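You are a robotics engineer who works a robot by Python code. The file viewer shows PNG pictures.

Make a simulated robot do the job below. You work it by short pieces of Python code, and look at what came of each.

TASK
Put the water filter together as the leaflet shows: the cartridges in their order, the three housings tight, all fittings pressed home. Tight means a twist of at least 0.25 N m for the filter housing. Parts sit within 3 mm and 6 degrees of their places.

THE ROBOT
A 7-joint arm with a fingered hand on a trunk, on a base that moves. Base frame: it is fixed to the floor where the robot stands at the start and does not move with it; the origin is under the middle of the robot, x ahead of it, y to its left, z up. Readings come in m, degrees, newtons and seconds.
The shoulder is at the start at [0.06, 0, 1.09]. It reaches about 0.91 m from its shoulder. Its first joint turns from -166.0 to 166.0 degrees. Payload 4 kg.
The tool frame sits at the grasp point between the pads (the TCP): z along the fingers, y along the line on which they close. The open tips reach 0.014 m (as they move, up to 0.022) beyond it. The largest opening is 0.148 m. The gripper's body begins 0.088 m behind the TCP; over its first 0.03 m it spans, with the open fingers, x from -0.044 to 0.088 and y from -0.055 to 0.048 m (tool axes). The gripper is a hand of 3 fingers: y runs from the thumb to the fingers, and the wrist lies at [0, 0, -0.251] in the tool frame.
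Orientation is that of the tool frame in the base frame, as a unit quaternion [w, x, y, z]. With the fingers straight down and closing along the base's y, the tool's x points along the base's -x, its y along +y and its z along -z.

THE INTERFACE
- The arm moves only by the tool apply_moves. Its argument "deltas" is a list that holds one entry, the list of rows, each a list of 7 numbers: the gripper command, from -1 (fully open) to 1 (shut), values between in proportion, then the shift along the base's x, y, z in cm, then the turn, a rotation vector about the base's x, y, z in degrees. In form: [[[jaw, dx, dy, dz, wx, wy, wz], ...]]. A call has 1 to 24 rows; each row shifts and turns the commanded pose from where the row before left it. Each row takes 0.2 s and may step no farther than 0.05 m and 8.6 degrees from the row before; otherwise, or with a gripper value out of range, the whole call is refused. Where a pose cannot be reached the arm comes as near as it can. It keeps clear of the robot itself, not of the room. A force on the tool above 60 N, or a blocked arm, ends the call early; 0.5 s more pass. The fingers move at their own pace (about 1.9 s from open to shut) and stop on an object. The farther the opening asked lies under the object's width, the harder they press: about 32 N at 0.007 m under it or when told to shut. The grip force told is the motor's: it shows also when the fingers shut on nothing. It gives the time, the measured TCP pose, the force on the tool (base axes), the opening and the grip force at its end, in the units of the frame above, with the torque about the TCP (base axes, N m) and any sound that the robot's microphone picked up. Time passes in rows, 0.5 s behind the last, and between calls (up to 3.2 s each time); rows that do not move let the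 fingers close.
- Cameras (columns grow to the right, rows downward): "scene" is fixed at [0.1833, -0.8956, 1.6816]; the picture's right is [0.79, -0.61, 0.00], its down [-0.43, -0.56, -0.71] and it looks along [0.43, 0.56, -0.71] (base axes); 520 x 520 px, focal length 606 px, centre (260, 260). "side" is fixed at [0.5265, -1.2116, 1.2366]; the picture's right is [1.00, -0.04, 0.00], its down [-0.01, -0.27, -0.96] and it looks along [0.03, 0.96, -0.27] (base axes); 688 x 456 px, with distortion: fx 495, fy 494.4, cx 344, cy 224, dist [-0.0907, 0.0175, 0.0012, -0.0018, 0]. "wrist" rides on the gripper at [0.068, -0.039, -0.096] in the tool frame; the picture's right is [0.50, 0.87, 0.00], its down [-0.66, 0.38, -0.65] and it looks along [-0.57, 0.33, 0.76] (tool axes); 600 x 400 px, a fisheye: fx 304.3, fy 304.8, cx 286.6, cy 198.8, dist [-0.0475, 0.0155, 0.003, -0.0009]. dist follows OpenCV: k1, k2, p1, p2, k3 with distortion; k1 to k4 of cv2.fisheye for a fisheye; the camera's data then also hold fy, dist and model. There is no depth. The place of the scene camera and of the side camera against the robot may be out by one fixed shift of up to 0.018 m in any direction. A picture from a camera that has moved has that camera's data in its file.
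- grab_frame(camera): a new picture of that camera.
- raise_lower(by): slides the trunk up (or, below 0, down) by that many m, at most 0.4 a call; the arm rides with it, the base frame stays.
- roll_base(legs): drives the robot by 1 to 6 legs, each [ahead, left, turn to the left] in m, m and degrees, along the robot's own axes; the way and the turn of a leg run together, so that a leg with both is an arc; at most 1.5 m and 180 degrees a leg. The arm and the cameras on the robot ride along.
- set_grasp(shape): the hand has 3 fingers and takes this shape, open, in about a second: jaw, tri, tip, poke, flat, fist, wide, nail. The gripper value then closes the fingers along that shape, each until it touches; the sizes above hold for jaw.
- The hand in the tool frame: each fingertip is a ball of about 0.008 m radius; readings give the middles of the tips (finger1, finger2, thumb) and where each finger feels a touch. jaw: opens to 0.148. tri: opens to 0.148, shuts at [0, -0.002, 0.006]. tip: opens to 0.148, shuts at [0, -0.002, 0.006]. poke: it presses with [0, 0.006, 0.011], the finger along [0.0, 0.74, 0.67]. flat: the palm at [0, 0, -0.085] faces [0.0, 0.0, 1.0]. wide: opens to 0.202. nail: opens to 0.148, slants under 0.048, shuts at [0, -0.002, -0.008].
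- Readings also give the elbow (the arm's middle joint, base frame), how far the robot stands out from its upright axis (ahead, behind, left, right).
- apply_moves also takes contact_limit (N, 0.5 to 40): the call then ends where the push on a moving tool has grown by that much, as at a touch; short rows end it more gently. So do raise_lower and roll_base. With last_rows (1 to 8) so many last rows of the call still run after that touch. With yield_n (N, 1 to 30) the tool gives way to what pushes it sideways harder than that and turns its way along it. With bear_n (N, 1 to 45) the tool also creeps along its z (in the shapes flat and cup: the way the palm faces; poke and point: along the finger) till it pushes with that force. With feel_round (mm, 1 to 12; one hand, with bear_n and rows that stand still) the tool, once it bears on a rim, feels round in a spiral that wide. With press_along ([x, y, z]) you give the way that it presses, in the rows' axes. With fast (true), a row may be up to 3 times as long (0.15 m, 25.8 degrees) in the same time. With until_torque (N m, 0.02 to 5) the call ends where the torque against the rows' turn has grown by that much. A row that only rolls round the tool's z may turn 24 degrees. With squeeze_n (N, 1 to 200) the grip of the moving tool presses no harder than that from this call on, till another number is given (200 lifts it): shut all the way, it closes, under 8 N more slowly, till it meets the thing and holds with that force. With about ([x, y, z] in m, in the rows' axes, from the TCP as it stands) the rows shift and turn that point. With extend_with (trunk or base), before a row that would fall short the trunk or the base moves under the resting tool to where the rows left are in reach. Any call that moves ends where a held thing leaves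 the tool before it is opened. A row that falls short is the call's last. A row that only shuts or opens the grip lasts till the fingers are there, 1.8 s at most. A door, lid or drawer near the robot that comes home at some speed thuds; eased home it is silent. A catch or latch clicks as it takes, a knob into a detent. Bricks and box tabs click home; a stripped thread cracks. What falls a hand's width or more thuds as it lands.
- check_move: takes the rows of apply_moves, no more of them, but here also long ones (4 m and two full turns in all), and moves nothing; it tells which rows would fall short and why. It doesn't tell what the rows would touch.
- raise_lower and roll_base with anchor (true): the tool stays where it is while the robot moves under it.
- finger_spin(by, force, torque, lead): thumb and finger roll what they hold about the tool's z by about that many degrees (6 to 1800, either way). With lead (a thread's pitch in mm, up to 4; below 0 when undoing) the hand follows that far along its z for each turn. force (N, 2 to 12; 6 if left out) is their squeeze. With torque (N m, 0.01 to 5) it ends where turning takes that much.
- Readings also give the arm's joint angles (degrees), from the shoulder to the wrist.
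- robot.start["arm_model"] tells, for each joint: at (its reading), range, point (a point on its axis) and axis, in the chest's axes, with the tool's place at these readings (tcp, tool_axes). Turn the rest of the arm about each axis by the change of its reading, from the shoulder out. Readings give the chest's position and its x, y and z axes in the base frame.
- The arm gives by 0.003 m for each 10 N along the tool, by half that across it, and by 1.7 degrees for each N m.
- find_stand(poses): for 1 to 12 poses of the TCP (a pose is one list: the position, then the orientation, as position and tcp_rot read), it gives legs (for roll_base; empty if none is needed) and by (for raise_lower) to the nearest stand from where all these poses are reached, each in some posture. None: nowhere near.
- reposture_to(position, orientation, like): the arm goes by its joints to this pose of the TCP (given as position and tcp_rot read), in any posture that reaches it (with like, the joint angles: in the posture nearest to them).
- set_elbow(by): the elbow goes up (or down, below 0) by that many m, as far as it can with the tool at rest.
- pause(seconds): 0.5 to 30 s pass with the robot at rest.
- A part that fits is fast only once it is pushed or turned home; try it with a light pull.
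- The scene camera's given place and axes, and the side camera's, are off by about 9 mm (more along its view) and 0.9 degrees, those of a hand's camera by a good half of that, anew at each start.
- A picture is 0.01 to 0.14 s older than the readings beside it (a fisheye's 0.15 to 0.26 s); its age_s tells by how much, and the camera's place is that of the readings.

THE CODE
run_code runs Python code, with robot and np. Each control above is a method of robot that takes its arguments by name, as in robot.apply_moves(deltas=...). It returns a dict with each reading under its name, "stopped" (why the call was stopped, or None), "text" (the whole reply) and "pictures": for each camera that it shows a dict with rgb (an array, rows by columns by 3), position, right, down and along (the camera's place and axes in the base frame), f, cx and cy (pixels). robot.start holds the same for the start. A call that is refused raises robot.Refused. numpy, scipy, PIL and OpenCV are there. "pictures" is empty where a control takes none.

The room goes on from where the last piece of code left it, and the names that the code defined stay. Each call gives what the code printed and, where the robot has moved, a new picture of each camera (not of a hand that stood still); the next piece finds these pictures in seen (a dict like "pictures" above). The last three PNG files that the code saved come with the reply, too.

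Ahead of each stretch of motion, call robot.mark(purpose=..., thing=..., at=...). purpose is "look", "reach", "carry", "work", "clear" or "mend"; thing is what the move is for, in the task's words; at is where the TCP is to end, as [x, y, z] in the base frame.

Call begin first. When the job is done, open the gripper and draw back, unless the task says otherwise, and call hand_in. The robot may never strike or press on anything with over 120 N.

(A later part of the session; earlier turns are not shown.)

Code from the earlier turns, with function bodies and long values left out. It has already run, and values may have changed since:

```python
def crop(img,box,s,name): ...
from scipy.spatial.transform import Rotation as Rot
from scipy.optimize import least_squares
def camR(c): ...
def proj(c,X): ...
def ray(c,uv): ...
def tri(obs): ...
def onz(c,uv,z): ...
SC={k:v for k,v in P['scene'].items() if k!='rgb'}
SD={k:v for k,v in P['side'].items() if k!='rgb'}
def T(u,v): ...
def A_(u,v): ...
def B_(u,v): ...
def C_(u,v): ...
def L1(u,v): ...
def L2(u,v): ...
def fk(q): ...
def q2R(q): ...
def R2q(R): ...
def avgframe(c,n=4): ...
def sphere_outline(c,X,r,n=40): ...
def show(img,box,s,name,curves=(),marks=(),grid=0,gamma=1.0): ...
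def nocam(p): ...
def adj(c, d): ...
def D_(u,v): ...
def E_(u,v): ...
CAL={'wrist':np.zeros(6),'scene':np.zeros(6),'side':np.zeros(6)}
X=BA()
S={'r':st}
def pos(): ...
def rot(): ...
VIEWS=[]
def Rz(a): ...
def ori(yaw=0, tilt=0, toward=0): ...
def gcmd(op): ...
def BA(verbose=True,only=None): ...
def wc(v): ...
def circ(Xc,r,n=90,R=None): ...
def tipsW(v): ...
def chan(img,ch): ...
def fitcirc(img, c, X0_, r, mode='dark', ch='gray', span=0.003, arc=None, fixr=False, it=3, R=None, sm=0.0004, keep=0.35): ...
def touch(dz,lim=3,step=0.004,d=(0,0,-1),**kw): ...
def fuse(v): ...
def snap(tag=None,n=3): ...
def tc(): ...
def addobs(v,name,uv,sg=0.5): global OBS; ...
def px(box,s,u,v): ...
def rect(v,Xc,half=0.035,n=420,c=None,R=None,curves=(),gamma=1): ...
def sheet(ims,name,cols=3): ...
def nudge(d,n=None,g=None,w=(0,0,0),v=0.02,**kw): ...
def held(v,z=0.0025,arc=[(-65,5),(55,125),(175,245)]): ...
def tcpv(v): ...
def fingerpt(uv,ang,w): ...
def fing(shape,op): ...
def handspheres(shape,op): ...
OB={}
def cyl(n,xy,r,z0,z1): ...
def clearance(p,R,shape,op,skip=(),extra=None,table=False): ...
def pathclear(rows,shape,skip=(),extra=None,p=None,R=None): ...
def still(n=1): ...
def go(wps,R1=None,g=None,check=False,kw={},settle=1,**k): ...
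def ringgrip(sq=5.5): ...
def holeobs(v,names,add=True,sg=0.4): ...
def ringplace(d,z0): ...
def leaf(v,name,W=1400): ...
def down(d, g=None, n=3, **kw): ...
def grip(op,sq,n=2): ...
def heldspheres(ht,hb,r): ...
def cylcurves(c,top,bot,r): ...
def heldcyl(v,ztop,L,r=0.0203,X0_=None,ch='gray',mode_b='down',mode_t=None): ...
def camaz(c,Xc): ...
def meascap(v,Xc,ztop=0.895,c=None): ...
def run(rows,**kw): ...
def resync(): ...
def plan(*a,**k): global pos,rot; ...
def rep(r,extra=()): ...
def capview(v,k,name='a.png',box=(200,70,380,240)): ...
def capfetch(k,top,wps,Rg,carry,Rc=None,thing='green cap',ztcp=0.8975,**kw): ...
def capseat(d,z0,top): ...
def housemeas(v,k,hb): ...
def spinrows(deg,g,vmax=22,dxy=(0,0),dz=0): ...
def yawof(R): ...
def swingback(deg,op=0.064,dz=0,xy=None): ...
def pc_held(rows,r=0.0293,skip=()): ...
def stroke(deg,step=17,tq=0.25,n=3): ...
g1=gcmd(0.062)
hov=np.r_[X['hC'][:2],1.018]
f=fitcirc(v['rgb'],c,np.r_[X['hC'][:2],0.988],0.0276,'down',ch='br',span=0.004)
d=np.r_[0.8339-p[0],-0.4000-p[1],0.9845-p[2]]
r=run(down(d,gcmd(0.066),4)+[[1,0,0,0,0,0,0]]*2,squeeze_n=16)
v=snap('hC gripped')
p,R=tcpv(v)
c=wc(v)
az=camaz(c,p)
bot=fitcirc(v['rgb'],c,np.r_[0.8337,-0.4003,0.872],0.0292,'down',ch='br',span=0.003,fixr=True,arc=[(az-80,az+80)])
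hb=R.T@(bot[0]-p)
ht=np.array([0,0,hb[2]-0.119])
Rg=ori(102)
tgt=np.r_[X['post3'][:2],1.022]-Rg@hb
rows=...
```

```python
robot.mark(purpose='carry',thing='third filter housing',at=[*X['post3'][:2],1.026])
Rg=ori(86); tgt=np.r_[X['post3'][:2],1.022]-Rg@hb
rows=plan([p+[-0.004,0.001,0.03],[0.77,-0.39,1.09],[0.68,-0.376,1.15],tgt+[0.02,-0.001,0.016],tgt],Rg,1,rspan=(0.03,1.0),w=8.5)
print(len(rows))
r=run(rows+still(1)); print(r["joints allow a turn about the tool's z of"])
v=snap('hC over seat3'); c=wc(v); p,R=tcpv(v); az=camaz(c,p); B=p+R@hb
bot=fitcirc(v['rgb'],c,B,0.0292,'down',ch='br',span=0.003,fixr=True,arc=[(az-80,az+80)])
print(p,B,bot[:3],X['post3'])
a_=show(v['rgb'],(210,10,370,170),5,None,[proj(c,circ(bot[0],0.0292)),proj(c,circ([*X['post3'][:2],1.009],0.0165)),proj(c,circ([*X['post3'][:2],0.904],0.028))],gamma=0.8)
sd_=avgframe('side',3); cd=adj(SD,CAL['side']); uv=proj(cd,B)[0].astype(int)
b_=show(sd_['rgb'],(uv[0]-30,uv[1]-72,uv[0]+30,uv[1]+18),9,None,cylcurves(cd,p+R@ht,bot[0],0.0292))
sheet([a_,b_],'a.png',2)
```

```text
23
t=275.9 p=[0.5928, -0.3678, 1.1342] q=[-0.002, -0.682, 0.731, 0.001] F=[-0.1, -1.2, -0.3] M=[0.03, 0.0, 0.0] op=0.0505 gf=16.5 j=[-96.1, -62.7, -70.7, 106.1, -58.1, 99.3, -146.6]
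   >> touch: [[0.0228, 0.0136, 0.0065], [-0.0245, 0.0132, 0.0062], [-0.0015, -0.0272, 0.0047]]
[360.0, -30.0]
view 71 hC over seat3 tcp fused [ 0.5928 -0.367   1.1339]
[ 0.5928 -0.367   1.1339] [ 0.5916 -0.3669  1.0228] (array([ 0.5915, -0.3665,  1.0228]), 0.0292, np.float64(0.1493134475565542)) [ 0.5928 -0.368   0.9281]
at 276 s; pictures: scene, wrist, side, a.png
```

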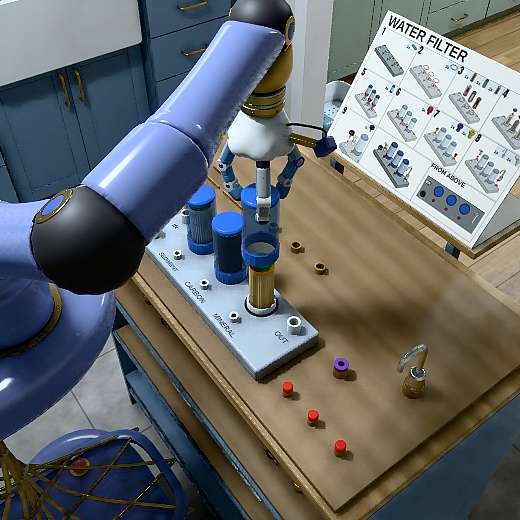

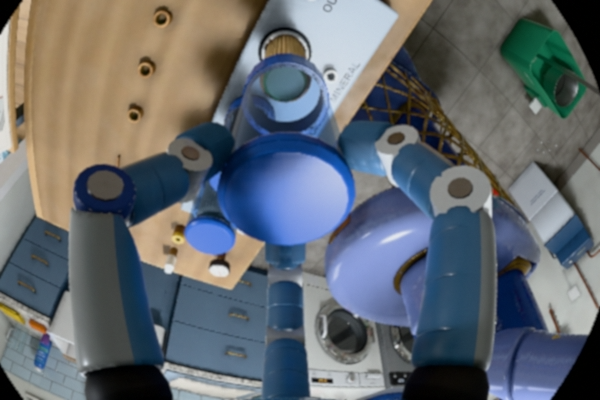

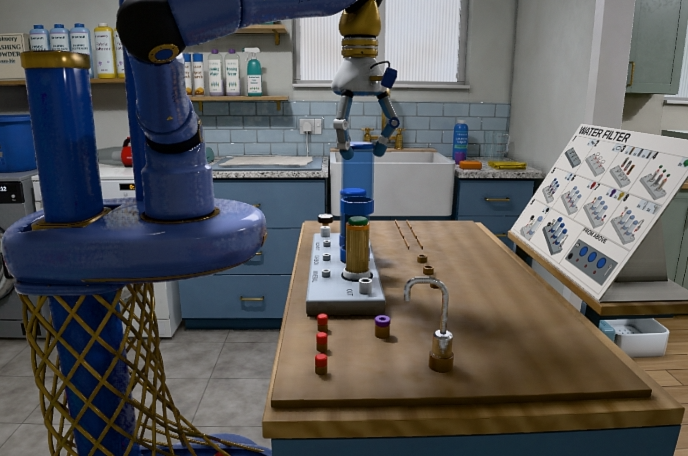

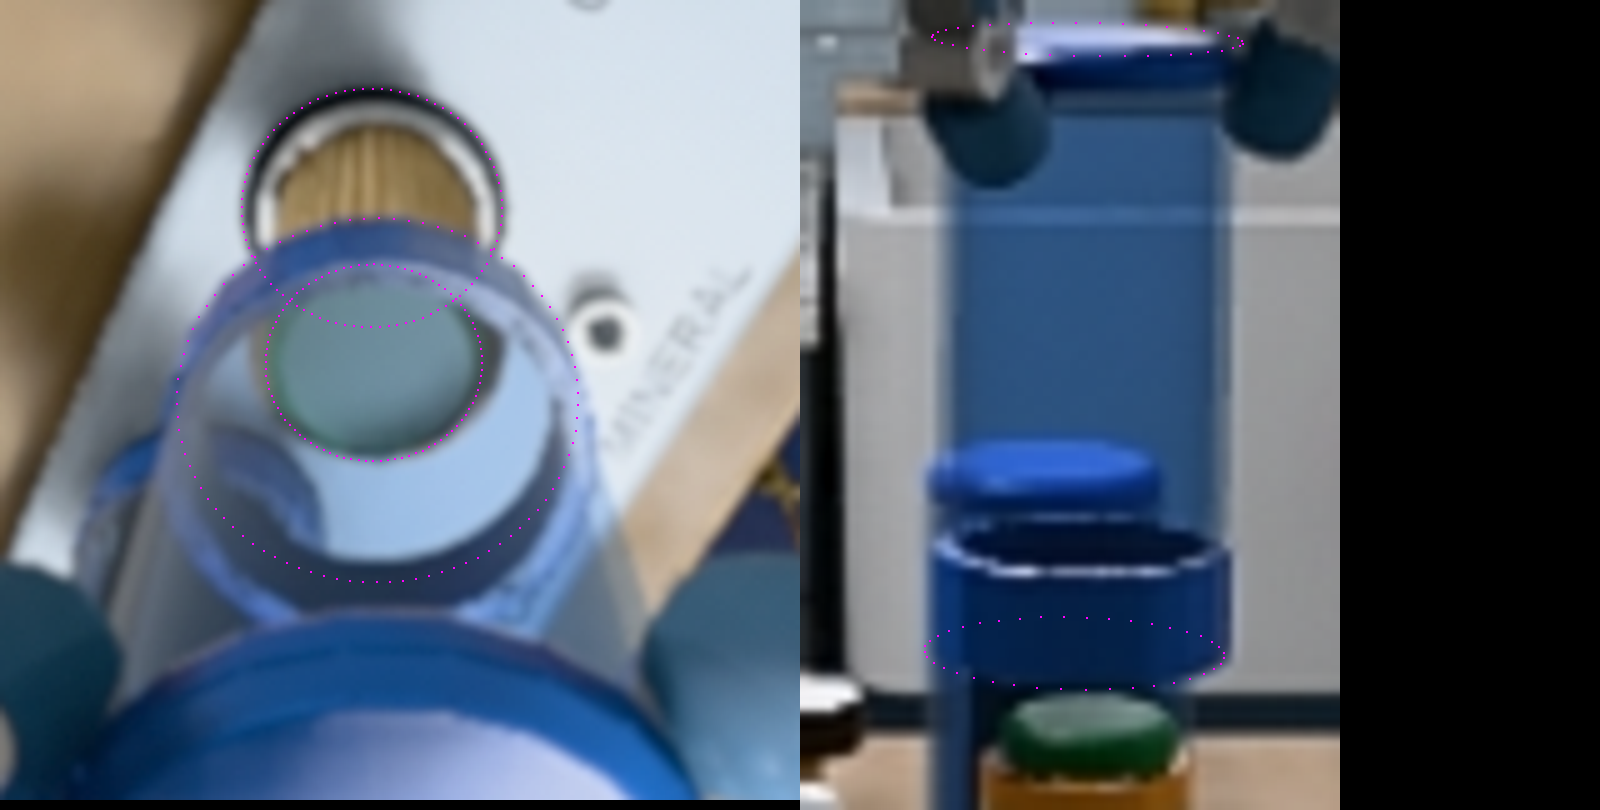

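```python
rows=[[1,0.02,-0.09,-0.5,0,-0.35,1.5],[1,0.01,-0.05,-1.1,0,-0.15,2.5]]+[[1,0,0,z,0,0,w] for z,w in zip((-1.6,-1.9,-1.9,-1.5,-0.9,-0.4),(3,3.5,3.5,3,2,1))]
r=run(rows+still(1)); print(r["joints allow a turn about the tool's z of"])
v=snap('hC near'); c=wc(v); p,R=tcpv(v); az=camaz(c,p); B=p+R@hb
bot=fitcirc(v['rgb'],c,B,0.0292,'down',ch='br',span=0.003,fixr=True,arc=[(az-80,az+80)])
print(p,B,bot[:3],X['post3'])
holeobs(v,['portOUT'])
a_=show(v['rgb'],(210,10,370,170),5,'a.png',[proj(c,circ(bot[0],0.0292)),proj(c,circ([*X['post3'][:2],0.904],0.028))],gamma=0.8)
```

```text
t=277.9 p=[0.5951, -0.3699, 1.0371] q=[-0.002, 0.799, -0.602, 0.007] F=[0.6, 0.6, -0.6] M=[-0.03, 0.01, -0.03] op=0.0505 gf=16.3 j=[-95.2, -70.1, -79.7, 116.1, -68.2, 89.7, -162.9]
   >> touch: [[0.0232, 0.014, 0.0061], [-0.0247, 0.0142, 0.0059], [-0.0011, -0.0272, 0.0054]]
[360.0, -10.0]
view 72 hC near tcp fused [ 0.5948 -0.3691  1.0364]
[ 0.5948 -0.3691  1.0364] [ 0.5953 -0.3695  0.9254] (array([ 0.5956, -0.3696,  0.9254]), 0.0292, np.float64(0.12472055739864985)) [ 0.5928 -0.368   0.9281]
portOUT d(mm) [ 1.7 -1.6  0. ] r 7.18 e 0.02
at 278 s; pictures: scene, wrist, side, a.png
```

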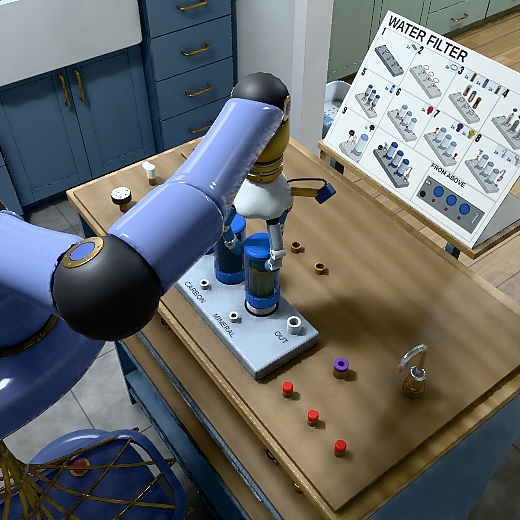

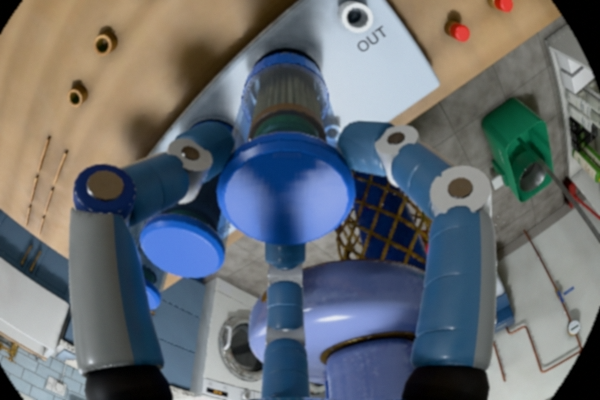

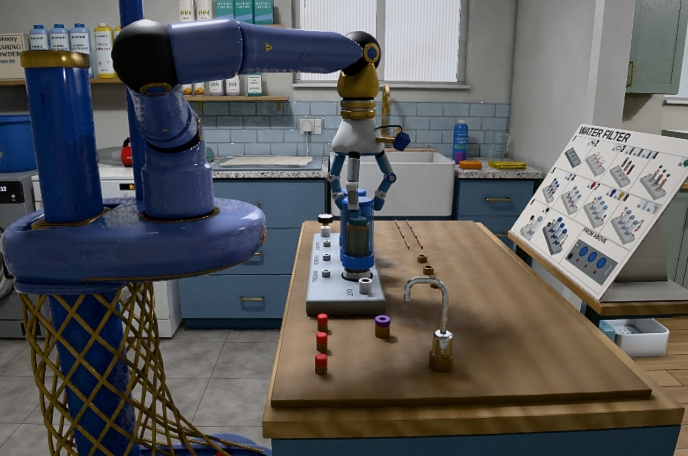

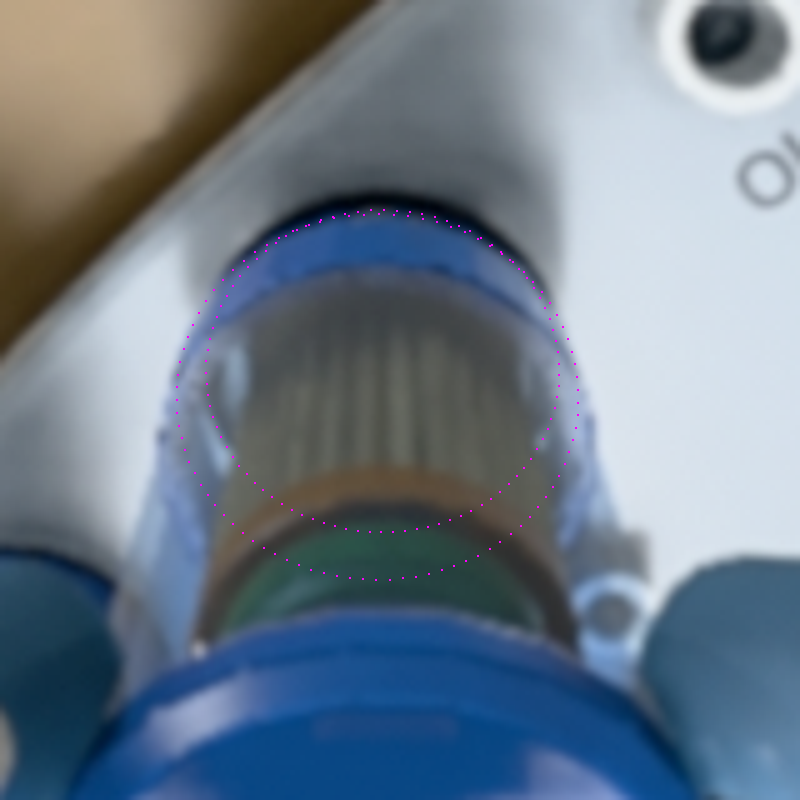

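```python
r=run([[1,-0.09,-0.0,-0.3,0,0,0]]+[[1,0,0,-0.4,0,0,0]]*4,contact_limit=4)
z0=pos()[2]
if r['stopped'] and abs(z0-1.0255)<0.002:
    robot.mark(purpose='work',thing='third filter housing',at=[*X['post3'][:2],1.014])
    y0=yawof(rot())
    rows=[[1,0,0,0,0,0,0]]+[[1,0,0,0,0,0,-10]]+[[1,0,0,0,0,0,-17]]*21+[[1,0,0,0,0,0,-8]]
    print(robot.check_move(deltas=[rows])['text'])
    r=run(rows,bear_n=4,until_torque=0.25)
    print(r["joints allow a turn about the tool's z of"], (y0-yawof(rot()))%360, pos()[2]-z0)
```

```text
t=279.3 p=[0.593, -0.3682, 1.0256] q=[-0.002, 0.798, -0.602, 0.004] F=[0.9, -0.1, -0.6] M=[0.05, 0.07, -0.02] op=0.0506 gf=16.2 j=[-95.1, -70.7, -80.9, 116.9, -69.1, 88.7, -162.5]
   >> touch: [[0.023, 0.0131, 0.0065], [-0.0238, 0.0136, 0.005], [-0.001, -0.0275, 0.0058]]
   >> stopped in row 5: the force on the tool changed by as much as was asked; the commanded pose now lies on the row's line, as far along as the tool got
every row is in reach
fingertips at the last pose, as now bent (base frame): [[0.577, -0.397, 1.02], [0.576, -0.341, 1.021], [0.625, -0.369, 1.022]]
t=284.5 p=[0.5932, -0.3686, 1.0221] q=[-0.003, 0.711, -0.703, 0.004] F=[1.2, -0.4, 1.3] M=[0.03, 0.06, 0.01] op=0.0506 gf=15.8 j=[-123.7, -18.8, -143.5, 117.2, -14.8, 47.8, 168.1]
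   >> touch: [[0.0226, 0.0143, 0.0053], [-0.0252, 0.0135, 0.0047], [-0.001, -0.0269, 0.0055]]
[0.0, -360.0] 15.29040518170666 -0.0035000000000000586
at 285 s; pictures: scene, wrist, side
```

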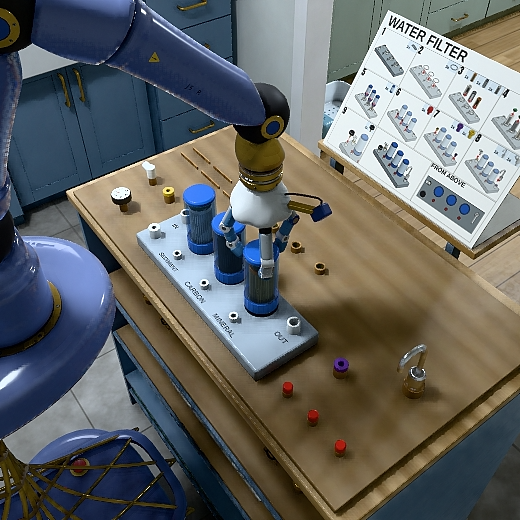

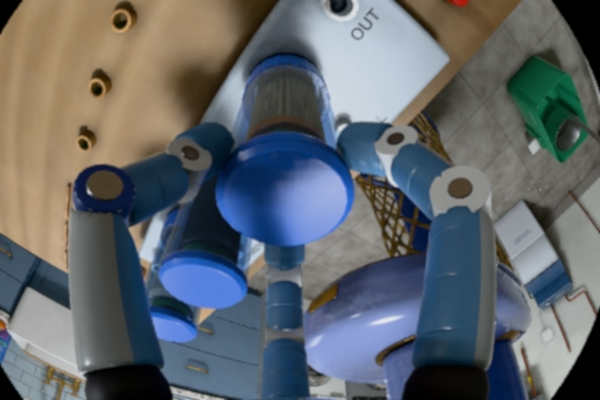

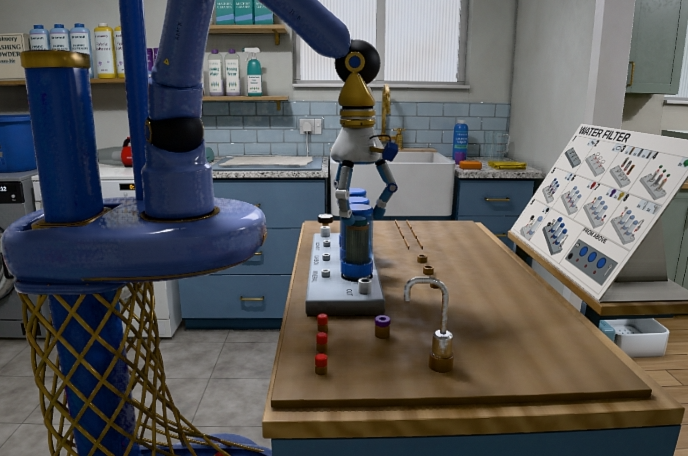

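```python
r=swingback(376,op=0.062,dz=0.0012)
r=run([[1,0,0,0,0,0,0]],squeeze_n=15)
r=stroke(375)
if not r['stopped']:
    r=swingback(378,op=0.062,dz=0.0012)
    r=run([[1,0,0,0,0,0,0]],squeeze_n=15)
    y0=yawof(rot()); z0=pos()[2]
    rows=[[1,0,0,0,0,0,-10]]+[[1,0,0,0,0,0,-19]]*15+[[1,0,0,0,0,0,-a] for a in(15,12,10,10,10,10,8,7)]
    r=run(rows,bear_n=3,until_torque=0.2)
    print(r["joints allow a turn about the tool's z of"],'turned (mod 360)',(y0-yawof(rot()))%360,'dz',pos()[2]-z0)
```

```text
t=289.6 p=[0.5932, -0.3682, 1.0224] q=[-0.002, 0.804, -0.595, 0.002] F=[1.0, -0.1, 0.2] M=[-0.02, 0.0, 0.01] op=0.0622 gf=0.0 j=[-95.3, -71.5, -81.0, 116.8, -69.6, 89.0, -163.6]
t=290.9 p=[0.5932, -0.3681, 1.0218] q=[-0.002, 0.803, -0.596, 0.002] F=[0.0, -0.1, 0.9] M=[-0.01, 0.01, 0.05] op=0.0519 gf=15.0 j=[-95.3, -71.5, -81.1, 116.9, -69.6, 88.9, -163.3]
   >> mean force: [-0.13, -0.11, 0.2]
   >> touch: [[0.0235, 0.0126, 0.0047], [-0.0256, 0.013, 0.0056], [0.0008, -0.028, 0.005]]
t=296.0 p=[0.5927, -0.3683, 1.019] q=[-0.003, 0.716, -0.698, 0.004] F=[-1.5, -1.1, 2.8] M=[-0.02, -0.04, 0.05] op=0.0518 gf=14.9 j=[-124.0, -19.2, -143.6, 117.6, -15.2, 47.1, 167.6]
   >> touch: [[0.0235, 0.0135, 0.0045], [-0.0247, 0.0133, 0.0054], [0.0, -0.0278, 0.0057]]
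[0.0, -360.0] turned (mod 360) 15.37480706218173 dz -0.0028000000000001357
t=301.1 p=[0.5936, -0.3692, 1.0191] q=[-0.005, 0.82, -0.572, 0.002] F=[-0.6, 0.6, 0.9] M=[0.01, 0.01, -0.02] op=0.0626 gf=0.0 j=[-95.1, -71.5, -81.4, 117.1, -69.7, 88.4, -166.7]
t=302.4 p=[0.5935, -0.3689, 1.0187] q=[-0.004, 0.819, -0.573, 0.002] F=[0.2, 0.0, 0.1] M=[0.05, -0.02, 0.02] op=0.0514 gf=14.8 j=[-95.1, -71.5, -81.4, 117.1, -69.7, 88.3, -166.5]
   >> mean force: [0.09, 0.19, 0.23]
   >> touch: [[0.0234, 0.0138, 0.005], [-0.0238, 0.0141, 0.0049], [0.0006, -0.0275, 0.0042]]
t=307.5 p=[0.594, -0.3698, 1.0146] q=[-0.006, 0.828, -0.561, 0.002] F=[-0.3, -3.0, 0.7] M=[0.04, 0.04, 0.24] op=0.0503 gf=15.0 j=[-121.2, -20.6, -140.4, 117.0, -16.9, 47.7, 148.8]
   >> touch: [[0.0242, 0.0126, 0.005], [-0.0242, 0.0169, 0.0058], [-0.0016, -0.0258, 0.0049]]
   >> stopped in row 23: the torque grew by the amount asked; the commanded pose is now the measured one
[20.0, -360.0] turned (mod 360) 358.28140066326586 dz -0.0040999999999999925
at 308 s; pictures: scene, wrist, side
```

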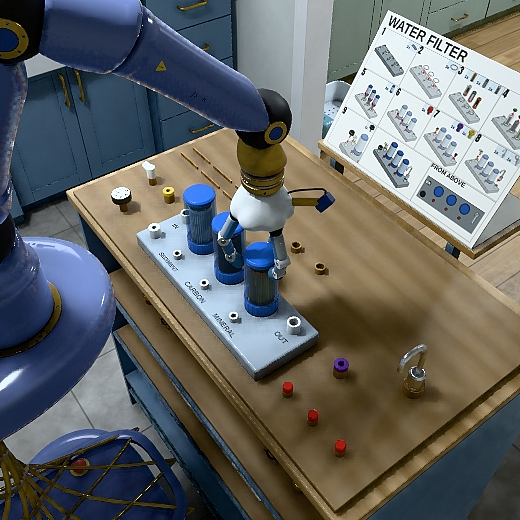

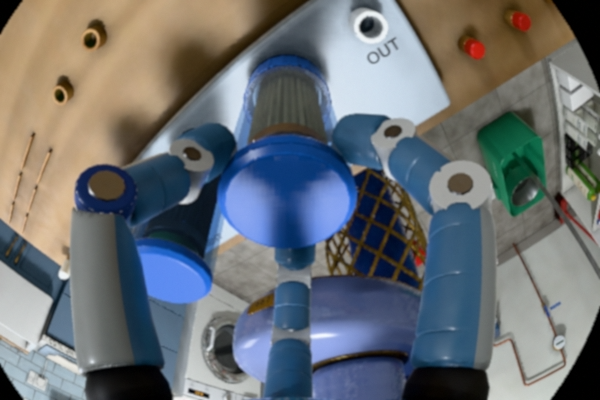

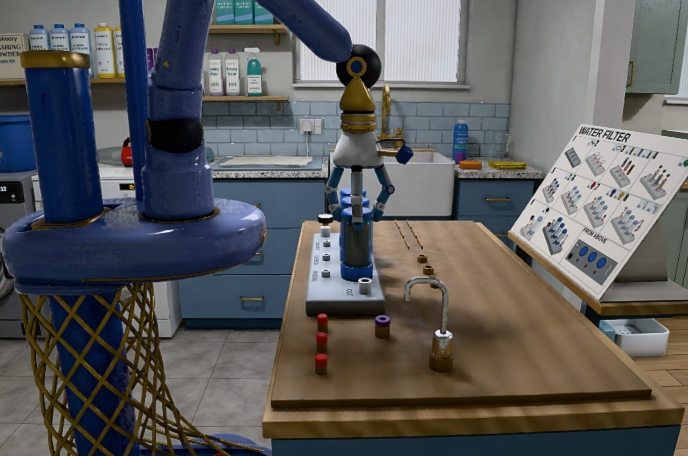

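```python
y0=yawof(rot())
r=run([[1,0,0.03,0,0,0,-2]]*2+[[1,0,0,0,0,0,-2]]*5,until_torque=0.22)
print((y0-yawof(rot())+180)%360-180, r['fingertips'])
```

```text
t=308.5 p=[0.5942, -0.3702, 1.0146] q=[-0.004, 0.82, -0.572, 0.001] F=[0.3, -1.8, 1.4] M=[0.03, 0.04, 0.49] op=0.0502 gf=15.4 j=[-119.5, -21.3, -138.2, 116.9, -18.3, 48.1, 151.5]
   >> touch: [[0.0227, 0.0139, 0.006], [-0.0242, 0.0179, 0.006], [-0.002, -0.0264, 0.0058]]
   >> stopped in row 3: the torque grew by the amount asked; the commanded pose is now the measured one
1.5586654826014978 [[0.0283, 0.0141, 0.0048], [-0.0286, 0.0189, 0.0063], [0.0003, -0.0316, 0.0049]]
at 308 s; pictures: scene, wrist, side
```

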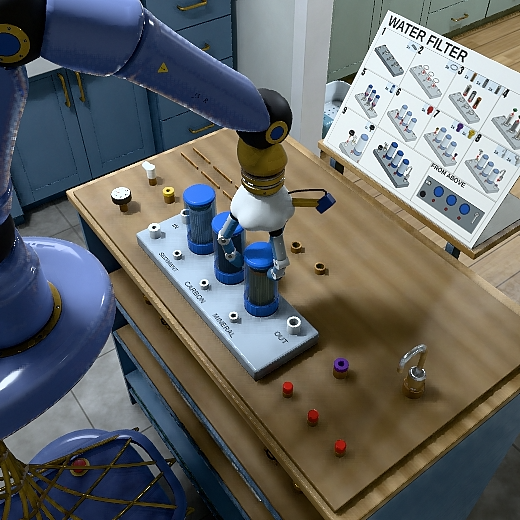

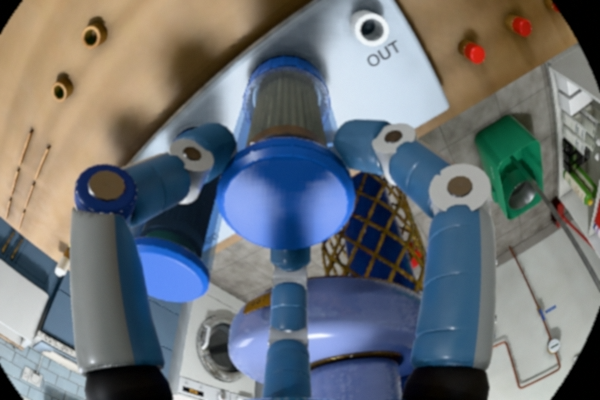

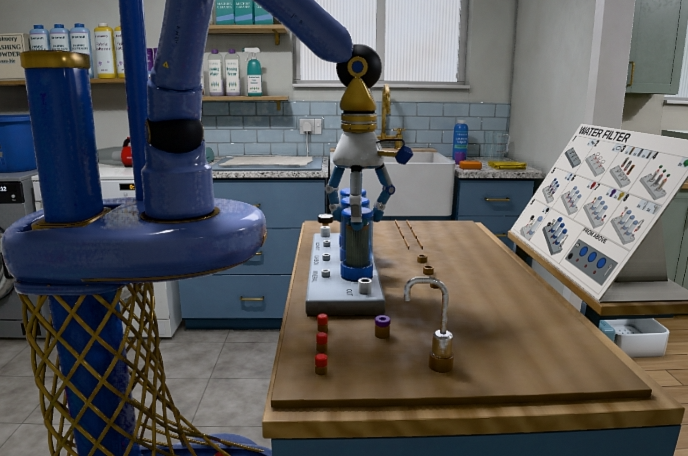

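```python
cyl('H3',X['post3'],0.028,0.902,1.0225); cyl('H3r',X['post3'],0.0295,0.902,0.923)
for k in('orange','collar3','post3'): OB.pop(k,None)
for al in(0,8,10,12,14,16,18,20):
    R=ori(-90,al,0); ballc=np.r_[X['v2'][:2],0.921]; p=ballc-R[:,2]*0.006
    print(al,[clearance(p,R,'tip',op,skip=('v2',))[:2] for op in(0.012,0.026)])
print()
for k,yaws in(('portIN',(171,51,-69)),('portOUT',(7,127,-113))):
    for y in yaws:
        print(k,y,clearance(np.r_[X[k][:2],0.934],ori(y),'tip',0.03,skip=(k,)))
print(robot.start['arm_model'])
w=VIEWS[-1]; show(VIEWS[63]['rgb'],(0,0,600,400),2,'a.png',grid=50); show(VIEWS[71]['rgb'],(0,0,600,400),2,'b.png',grid=50)
```

```text
0 [[(-0.0105, 'H2', 'body'), (0.01, 'plate', 'f12')], [(-0.0105, 'H2', 'body'), (0.0095, 'H2r', 'f22')]]
8 [[(-0.0053, 'H2', 'body'), (0.0081, 'plate', 'th2')], [(-0.0053, 'H2', 'body'), (0.0071, 'plate', 'th2')]]
10 [[(-0.0019, 'H2', 'body'), (0.0076, 'plate', 'th2')], [(-0.0019, 'H2', 'body'), (0.0064, 'plate', 'th2')]]
12 [[(0.0017, 'H2', 'body'), (0.0071, 'plate', 'th2')], [(0.0017, 'H2', 'body'), (0.0056, 'plate', 'th2')]]
14 [[(0.0054, 'H2', 'body'), (0.0066, 'plate', 'th2')], [(0.0049, 'plate', 'th2'), (0.0054, 'H2', 'body')]]
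16 [[(0.0061, 'plate', 'th2'), (0.009, 'H2', 'body')], [(0.0042, 'plate', 'th2'), (0.009, 'H2', 'body')]]
18 [[(0.0057, 'plate', 'th2'), (0.0116, 'H2r', 'f22')], [(0.0035, 'plate', 'th2'), (0.0102, 'H2r', 'f22')]]
20 [[(0.0052, 'plate', 'th2'), (0.0117, 'H2r', 'f22')], [(0.0028, 'plate', 'th2'), (0.0104, 'H2r', 'f22')]]

portIN 171 [(0.0007, 'H1', 'body'), (0.017, 'plate', 'f12'), (0.0275, 'portG', 'f22')]
portIN 51 [(-0.0025, 'H1', 'cam'), (0.017, 'plate', 'f12'), (0.0275, 'portG', 'f12')]
portIN -69 [(0.0007, 'H1', 'body'), (0.017, 'plate', 'f12'), (0.0275, 'portG', 'th2')]
portOUT 7 [(0.0006, 'H3', 'body'), (0.017, 'plate', 'f12'), (0.0285, 'H3r', 'f22')]
portOUT 127 [(0.0006, 'H3', 'body'), (0.017, 'plate', 'f12'), (0.0285, 'H3r', 'th2')]
portOUT -113 [(-0.0025, 'H3', 'cam'), (0.017, 'plate', 'f12'), (0.0285, 'H3r', 'f12')]
{'at': [-27.33, -38.15, -81.24, 107.9, -38.15, 81.23, -134.77], 'range': [[-164.0, 164.0], [-84.0, 118.0], [-147.0, 147.0], [2.0, 147.0], [-164.0, 164.0], [-115.0, 115.0], [-172.0, 172.0]], 'point': [[0.0601, 0.0, -0.1617], [0.0601, 0.0, 0.0002], [0.0047, -0.0286, 0.0796], [-0.1041, -0.1255, 0.2684], [-0.0443, -0.2166, 0.281], [0.11, -0.3696, 0.2475], [0.11, -0.3697, 0.1775]], 'axis': [[-0.0001, 0.0, -1.0], [-0.4591, 0.8884, 0.0], [-0.5487, -0.2835, 0.7865], [0.6207, 0.4922, 0.6104], [0.7017, -0.696, -0.1523], [0.7042, 0.71, -0.0002], [0.0, -0.0002, -1.0]], 'slides': [False, False, False, False, False, False, False], 'tcp': [0.11, -0.3697, -0.0032], 'tool_axes': [[-1.0, 0.0, 0.0], [0.0, 1.0, -0.0002], [0.0, -0.0002, -1.0]]}
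at 308 s; pictures: a.png, b.png
```

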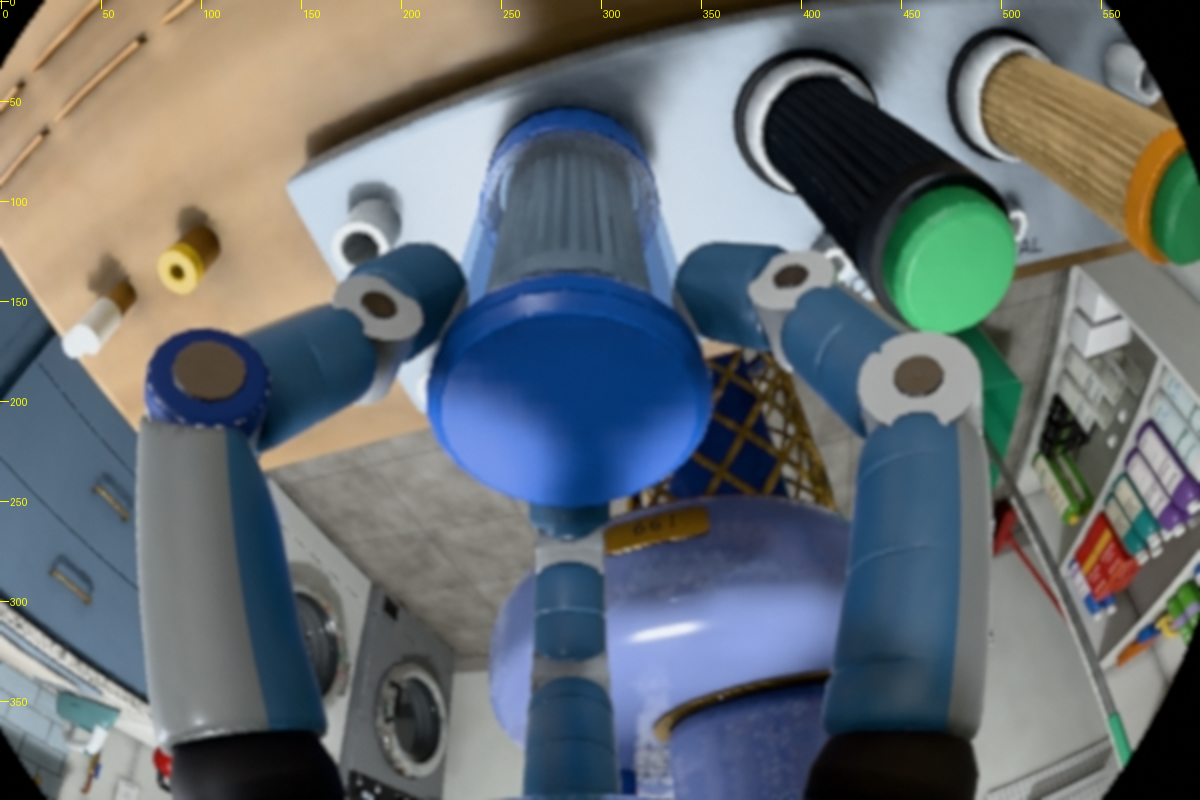

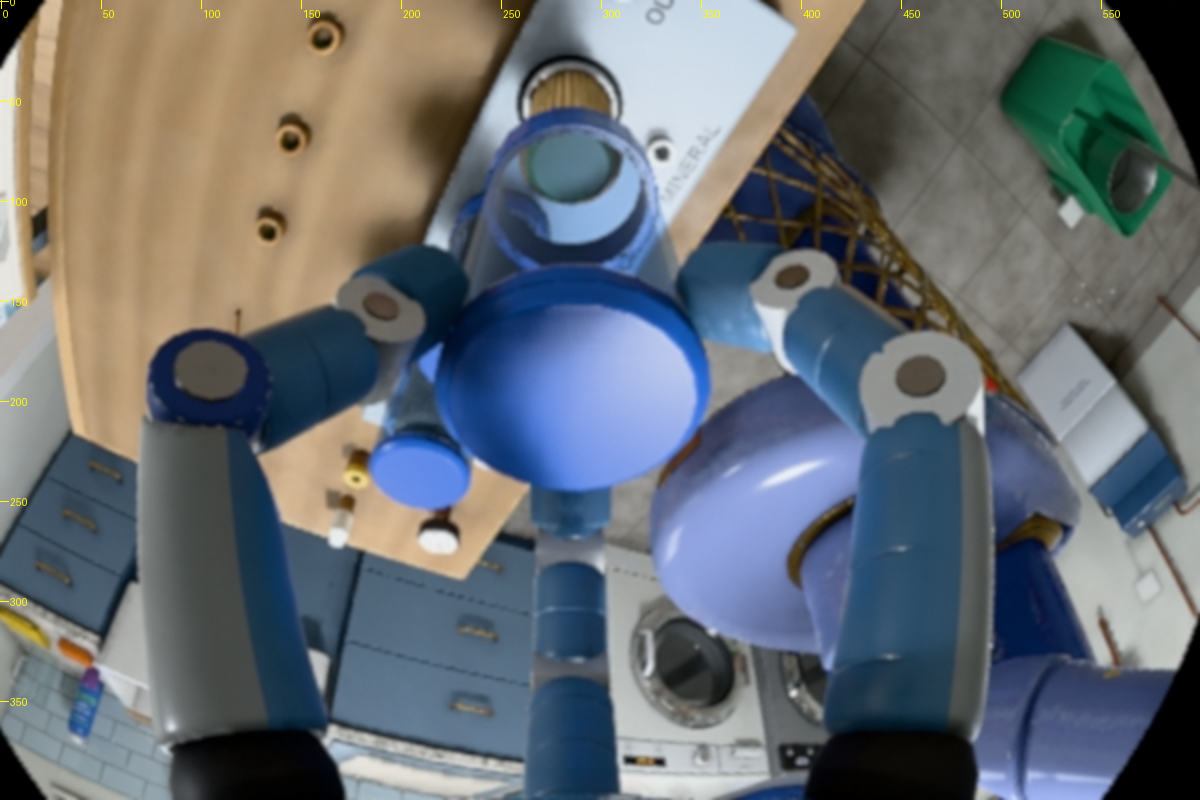

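```python
c=wc(VIEWS[71])
for uv in((502,48),(520,20),(535,104),(510,190),(535,163)):
    print(uv,onz(c,uv,0.0))
AM=robot.start['arm_model']; Q0=np.array(AM['at']); PT=np.array(AM['point']); AX=np.array(AM['axis']); RG=np.array(AM['range'])
def FK(q):
    R=np.eye(3); t=np.zeros(3); pts=[]
    for i in range(7):
        Ri=Rot.from_rotvec(AX[i]/np.linalg.norm(AX[i])*np.radians(q[i]-Q0[i])).as_matrix()
        pts.append(R@PT[i]+t)
        t=R@(PT[i]-Ri@PT[i])+t; R=R@Ri
    return R@np.array(AM['tcp'])+t, R@np.array(AM['tool_axes']).T, np.array(pts)
r=S['r']; p_,R_,pts=FK(r['joint angles']); ch=np.array(r['chest position']); print(p_+ch,pos(),pts[3]+ch,r['elbow']); print(np.round(R_-rot(),3))
def IK(p,R,base,qs,mar=6):
    Rb=Rz(base[2]); ch=np.array([base[0],base[1],base[3]])
    pl=Rb.T@(np.array(p)-ch); Rl=Rb.T@R
    def f(q):
        a,b,_=FK(q); return np.r_[(a-pl)*1000,np.degrees(Rot.from_matrix(b@Rl.T).as_rotvec())*3,(q-qs)*0.003]
    lo=RG[:,0]+mar; hi=RG[:,1]-mar
    o=least_squares(f,np.clip(qs,lo+.1,hi-.1),bounds=(lo,hi))
    return o.x,np.linalg.norm(o.fun[:6])
T={'red1':([0.531,-0.516,0.896],ori(-90,15,0)),'red3':([0.5295,-0.636,0.896],ori(-90,15,0)),'v1':([0.539,-0.187,0.927],ori(-90,15,0)),'v2':([0.537,-0.277,0.927],ori(-90,15,0)),'v3':([0.536,-0.366,0.927],ori(-90,15,0)),
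 'yellow':([0.63,-0.008,0.90],ori(-69,8,-100)),'IN':([0.608,-0.1127,0.934],ori(-69,8,-100)),'purple':([0.62,-0.538,0.90],ori(7,8,97)),'OUT':([0.602,-0.442,0.934],ori(7,8,97)),'elbow':([0.6315,0.062,0.915],ori(-69)),'elbowup':([0.6315,0.04,0.98],ori(-69)),'gauge':([0.5407,0.022,0.915],ori(-69)),'tap':([0.689,-0.63,0.97],ori(0)),'tapup':([0.68,-0.62,1.03],ori(0))}
for base in((0.10,-0.32,25,1.147),(0.10,-0.30,15,1.147),(0.10,-0.30,0,1.147),(0.09,-0.30,25,1.147)):
    print(base)
    for k,(p_,R_) in T.items():
        q,e=IK(p_,R_,base,np.array([-120,-45,-105,110,-45,70,0.])); print('  ',k,np.round(q),round(e,1))
```

```text
(502, 48) [-0.3669 -0.779   0.    ]
(520, 20) [-0.3632 -0.9716  0.    ]
(535, 104) [-0.8104 -0.7179  0.    ]
(510, 190) [-1.1882 -0.198   0.    ]
(535, 163) [-1.1982 -0.4638  0.    ]
[ 0.5946 -0.3708  1.0153] [ 0.5942 -0.3702  1.0146] [ 0.332  -0.3241  1.4545] [0.3328, -0.3235, 1.4541]
[[-0.    -0.     0.001]
 [-0.     0.     0.001]
 [-0.001 -0.001  0.   ]]
(0.1, -0.32, 25, 1.147)
   red1 [ -82.  -42. -134.  122.  -58.   23.   14.] 0.0
   red3 [ -68.  -55. -126.  105.  -55.   37.   -7.] 0.0
   v1 [-120.  -41. -117.  131.  -80.   41.   87.] 0.0
   v2 [-109.  -34. -123.  135.  -76.   29.   71.] 0.0
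   v3 [-106.  -27. -140.  134.  -55.   17.   38.] 0.0
   yellow [-158.  -72. -117.   71.  -65.   80.   45.] 0.0
   IN [-144.  -55. -125.   93.  -54.   68.   40.] 0.0
   purple [ -88.  -72. -112.   82.  -60.   72.  -92.] 0.0
   OUT [ -88.  -66. -107.   98.  -59.   69.  -76.] 0.0
   elbow [-158.  -78. -105.   70.  -74.   78.   49.] 8.7
   elbowup [-158.  -70. -106.   68.  -65.   83.   45.] 0.0
   gauge [-158.  -57. -124.   95.  -54.   59.   56.] 0.0
   tap [-102.  -73. -116.   46.  -60.   85. -102.] 0.0
   tapup [-101.  -67. -113.   48.  -58.   89. -101.] 0.0
(0.1, -0.3, 15, 1.147)
   red1 [ -87.  -44. -131.  122.  -61.   26.   15.] 0.0
   red3 [ -77.  -57. -124.  103.  -57.   39.   -7.] 0.0
   v1 [-126.  -45. -112.  133.  -83.   45.   87.] 0.0
   v2 [-109.  -42. -113.  136.  -82.   38.   73.] 0.0
   v3 [-110.  -29. -134.  134.  -60.   19.   40.] 0.0
   yellow [-158.  -78. -104.   82.  -77.   82.   51.] 15.5
   IN [-152.  -55. -123.   95.  -55.   68.   41.] 0.0
   purple [ -97.  -73. -111.   81.  -61.   73.  -93.] 0.0
   OUT [ -96.  -67. -106.   98.  -60.   70.  -77.] 0.0
   elbow [-158.  -78. -101.   84.  -78.   72.   54.] 31.9
   elbowup [-158.  -78.  -91.   80.  -79.   86.   52.] 18.4
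   gauge [-158.  -72. -104.   97.  -73.   74.   65.] 0.0
   tap [-112.  -73. -115.   45.  -60.   85. -103.] 0.0
   tapup [-111.  -68. -113.   47.  -59.   90. -102.] 0.0
(0.1, -0.3, 0, 1.147)
   red1 [-100.  -46. -126.  124.  -69.   28.   23.] 0.0
   red3 [ -91.  -57. -122.  107.  -60.   39.   -3.] 0.0
   v1 [-142.  -49. -109.  132.  -85.   50.   90.] 0.0
   v2 [-123.  -48. -107.  136.  -86.   45.   77.] 0.0
   v3 [-111.  -41. -114.  135.  -79.   34.   58.] 0.0
   yellow [-158.  -78. -100.  100.  -82.   68.   55.] 71.2
   IN [-158.  -78.  -95.   96.  -80.   89.   52.] 8.7
   purple [-111.  -73. -110.   84.  -62.   72.  -90.] 0.0
   OUT [-112.  -67. -105.  100.  -61.   70.  -74.] 0.0
   elbow [-158.  -78.  -99.  102.  -83.   56.   58.] 91.0
   elbowup [-158.  -78.  -90.   99.  -80.   68.   56.] 74.7
   gauge [-158.  -78.  -96.  111.  -83.   66.   68.] 54.4
   tap [-125.  -72. -114.   51.  -61.   84.  -99.] 0.0
   tapup [-124.  -67. -111.   52.  -59.   89.  -98.] 0.0
(0.09, -0.3, 25, 1.147)
   red1 [ -79.  -45. -132.  118.  -57.   26.   11.] 0.0
   red3 [ -69.  -58. -126.   99.  -54.   40.  -10.] 0.0
   v1 [-118.  -40. -119.  131.  -78.   38.   82.] 0.0
   v2 [-113.  -30. -133.  133.  -67.   23.   61.] 0.0
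   v3 [-102.  -30. -137.  131.  -55.   19.   34.] 0.0
   yellow [-158.  -68. -124.   72.  -59.   75.   41.] 0.0
   IN [-142.  -55. -125.   92.  -54.   68.   38.] 0.0
   purple [ -89.  -74. -112.   76.  -60.   74.  -96.] 0.0
   OUT [ -88.  -67. -108.   94.  -59.   71.  -80.] 0.0
   elbow [-158.  -78. -106.   67.  -73.   80.   46.] 1.3
   elbowup [-158.  -64. -117.   69.  -55.   77.   40.] 0.0
   gauge [-155.  -56. -124.   96.  -54.   58.   53.] 0.0
   tap [-108.  -76. -117.   32.  -60.   88. -109.] 0.0
   tapup [-106.  -70. -115.   35.  -59.   93. -107.] 0.0
at 308 s; pictures: none, as the robot has not moved
```

```python
print(robot.start['stands out'])
T['tap']=([0.689,-0.63,0.92],ori(90)); T['tapup']=([0.68,-0.62,0.98],ori(90)); T['tapOUT']=([0.602,-0.442,0.96],ori(90))
for base in((0.105,-0.32,35,1.147),(0.11,-0.315,42,1.147)):
    print(base)
    for k,(p_,R_) in T.items():
        q,e=IK(p_,R_,base,np.array([-120,-45,-105,110,-45,70,0.])); print('  ',k,np.round(q),round(e,1))
sc_=avgframe('scene',3); cs=adj(SC,CAL['scene'])
show(sc_['rgb'],(0,280,300,520),4,'a.png',[proj(cs,circ([0.179,-0.207,z],0.32)) for z in(0.1,0.25)],gamma=0.6)
show(robot.start['pictures']['side']['rgb'],(0,0,688,456),1.5,'b.png',gamma=0.7)
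```

```text
[0.261, 0.285, 0.311, 0.461]
(0.105, -0.32, 35, 1.147)
   red1 [ -72.  -42. -136.  121.  -54.   22.   10.] 0.0
   red3 [ -59.  -55. -128.  103.  -52.   37.  -10.] 0.0
   v1 [-114.  -36. -124.  132.  -76.   34.   84.] 0.0
   v2 [-112.  -26. -141.  135.  -62.   18.   59.] 0.0
   v3 [ -96.  -27. -141.  134.  -52.   16.   34.] 0.0
   yellow [-151.  -66. -128.   73.  -55.   73.   41.] 0.0
   IN [-134.  -54. -126.   93.  -53.   67.   39.] 0.0
   purple [ -78.  -72. -113.   81.  -59.   72.  -94.] 0.0
   OUT [ -77.  -66. -108.   97.  -59.   69.  -78.] 0.0
   elbow [-155.  -67. -126.   67.  -53.   70.   42.] 0.0
   elbowup [-151.  -60. -123.   70.  -49.   74.   40.] 0.0
   gauge [-147.  -55. -126.   96.  -52.   57.   54.] 0.0
   tap [ -82.  -78. -105.   70.  -82.   76. -166.] 42.5
   tapup [ -80.  -78.  -94.   71.  -85.   87. -166.] 39.7
   tapOUT [ -77.  -66. -101.  100.  -68.   76. -152.] 0.0
(0.11, -0.315, 42, 1.147)
   red1 [ -64.  -42. -136.  120.  -52.   23.    6.] 0.0
   red3 [ -52.  -56. -128.  101.  -51.   38.  -12.] 0.0
   v1 [-112.  -30. -133.  133.  -70.   27.   78.] 0.0
   v2 [-103.  -26. -141.  135.  -61.   18.   57.] 0.0
   v3 [ -87.  -27. -141.  133.  -50.   16.   30.] 0.0
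   yellow [-143.  -64. -129.   75.  -54.   71.   41.] 0.0
   IN [-126.  -53. -128.   95.  -51.   65.   38.] 0.0
   purple [ -71.  -72. -114.   79.  -58.   72.  -96.] 0.0
   OUT [ -70.  -66. -108.   96.  -58.   69.  -80.] 0.0
   elbow [-147.  -66. -127.   69.  -52.   68.   41.] 0.0
   elbowup [-143.  -59. -124.   72.  -48.   73.   39.] 0.0
   gauge [-139.  -53. -127.   98.  -51.   55.   53.] 0.0
   tap [ -74.  -78. -105.   70.  -83.   76. -166.] 45.9
   tapup [ -72.  -78.  -94.   70.  -85.   86. -166.] 43.3
   tapOUT [ -70.  -66. -101.  100.  -68.   76. -154.] 0.0
at 308 s; pictures: a.png, b.png
```

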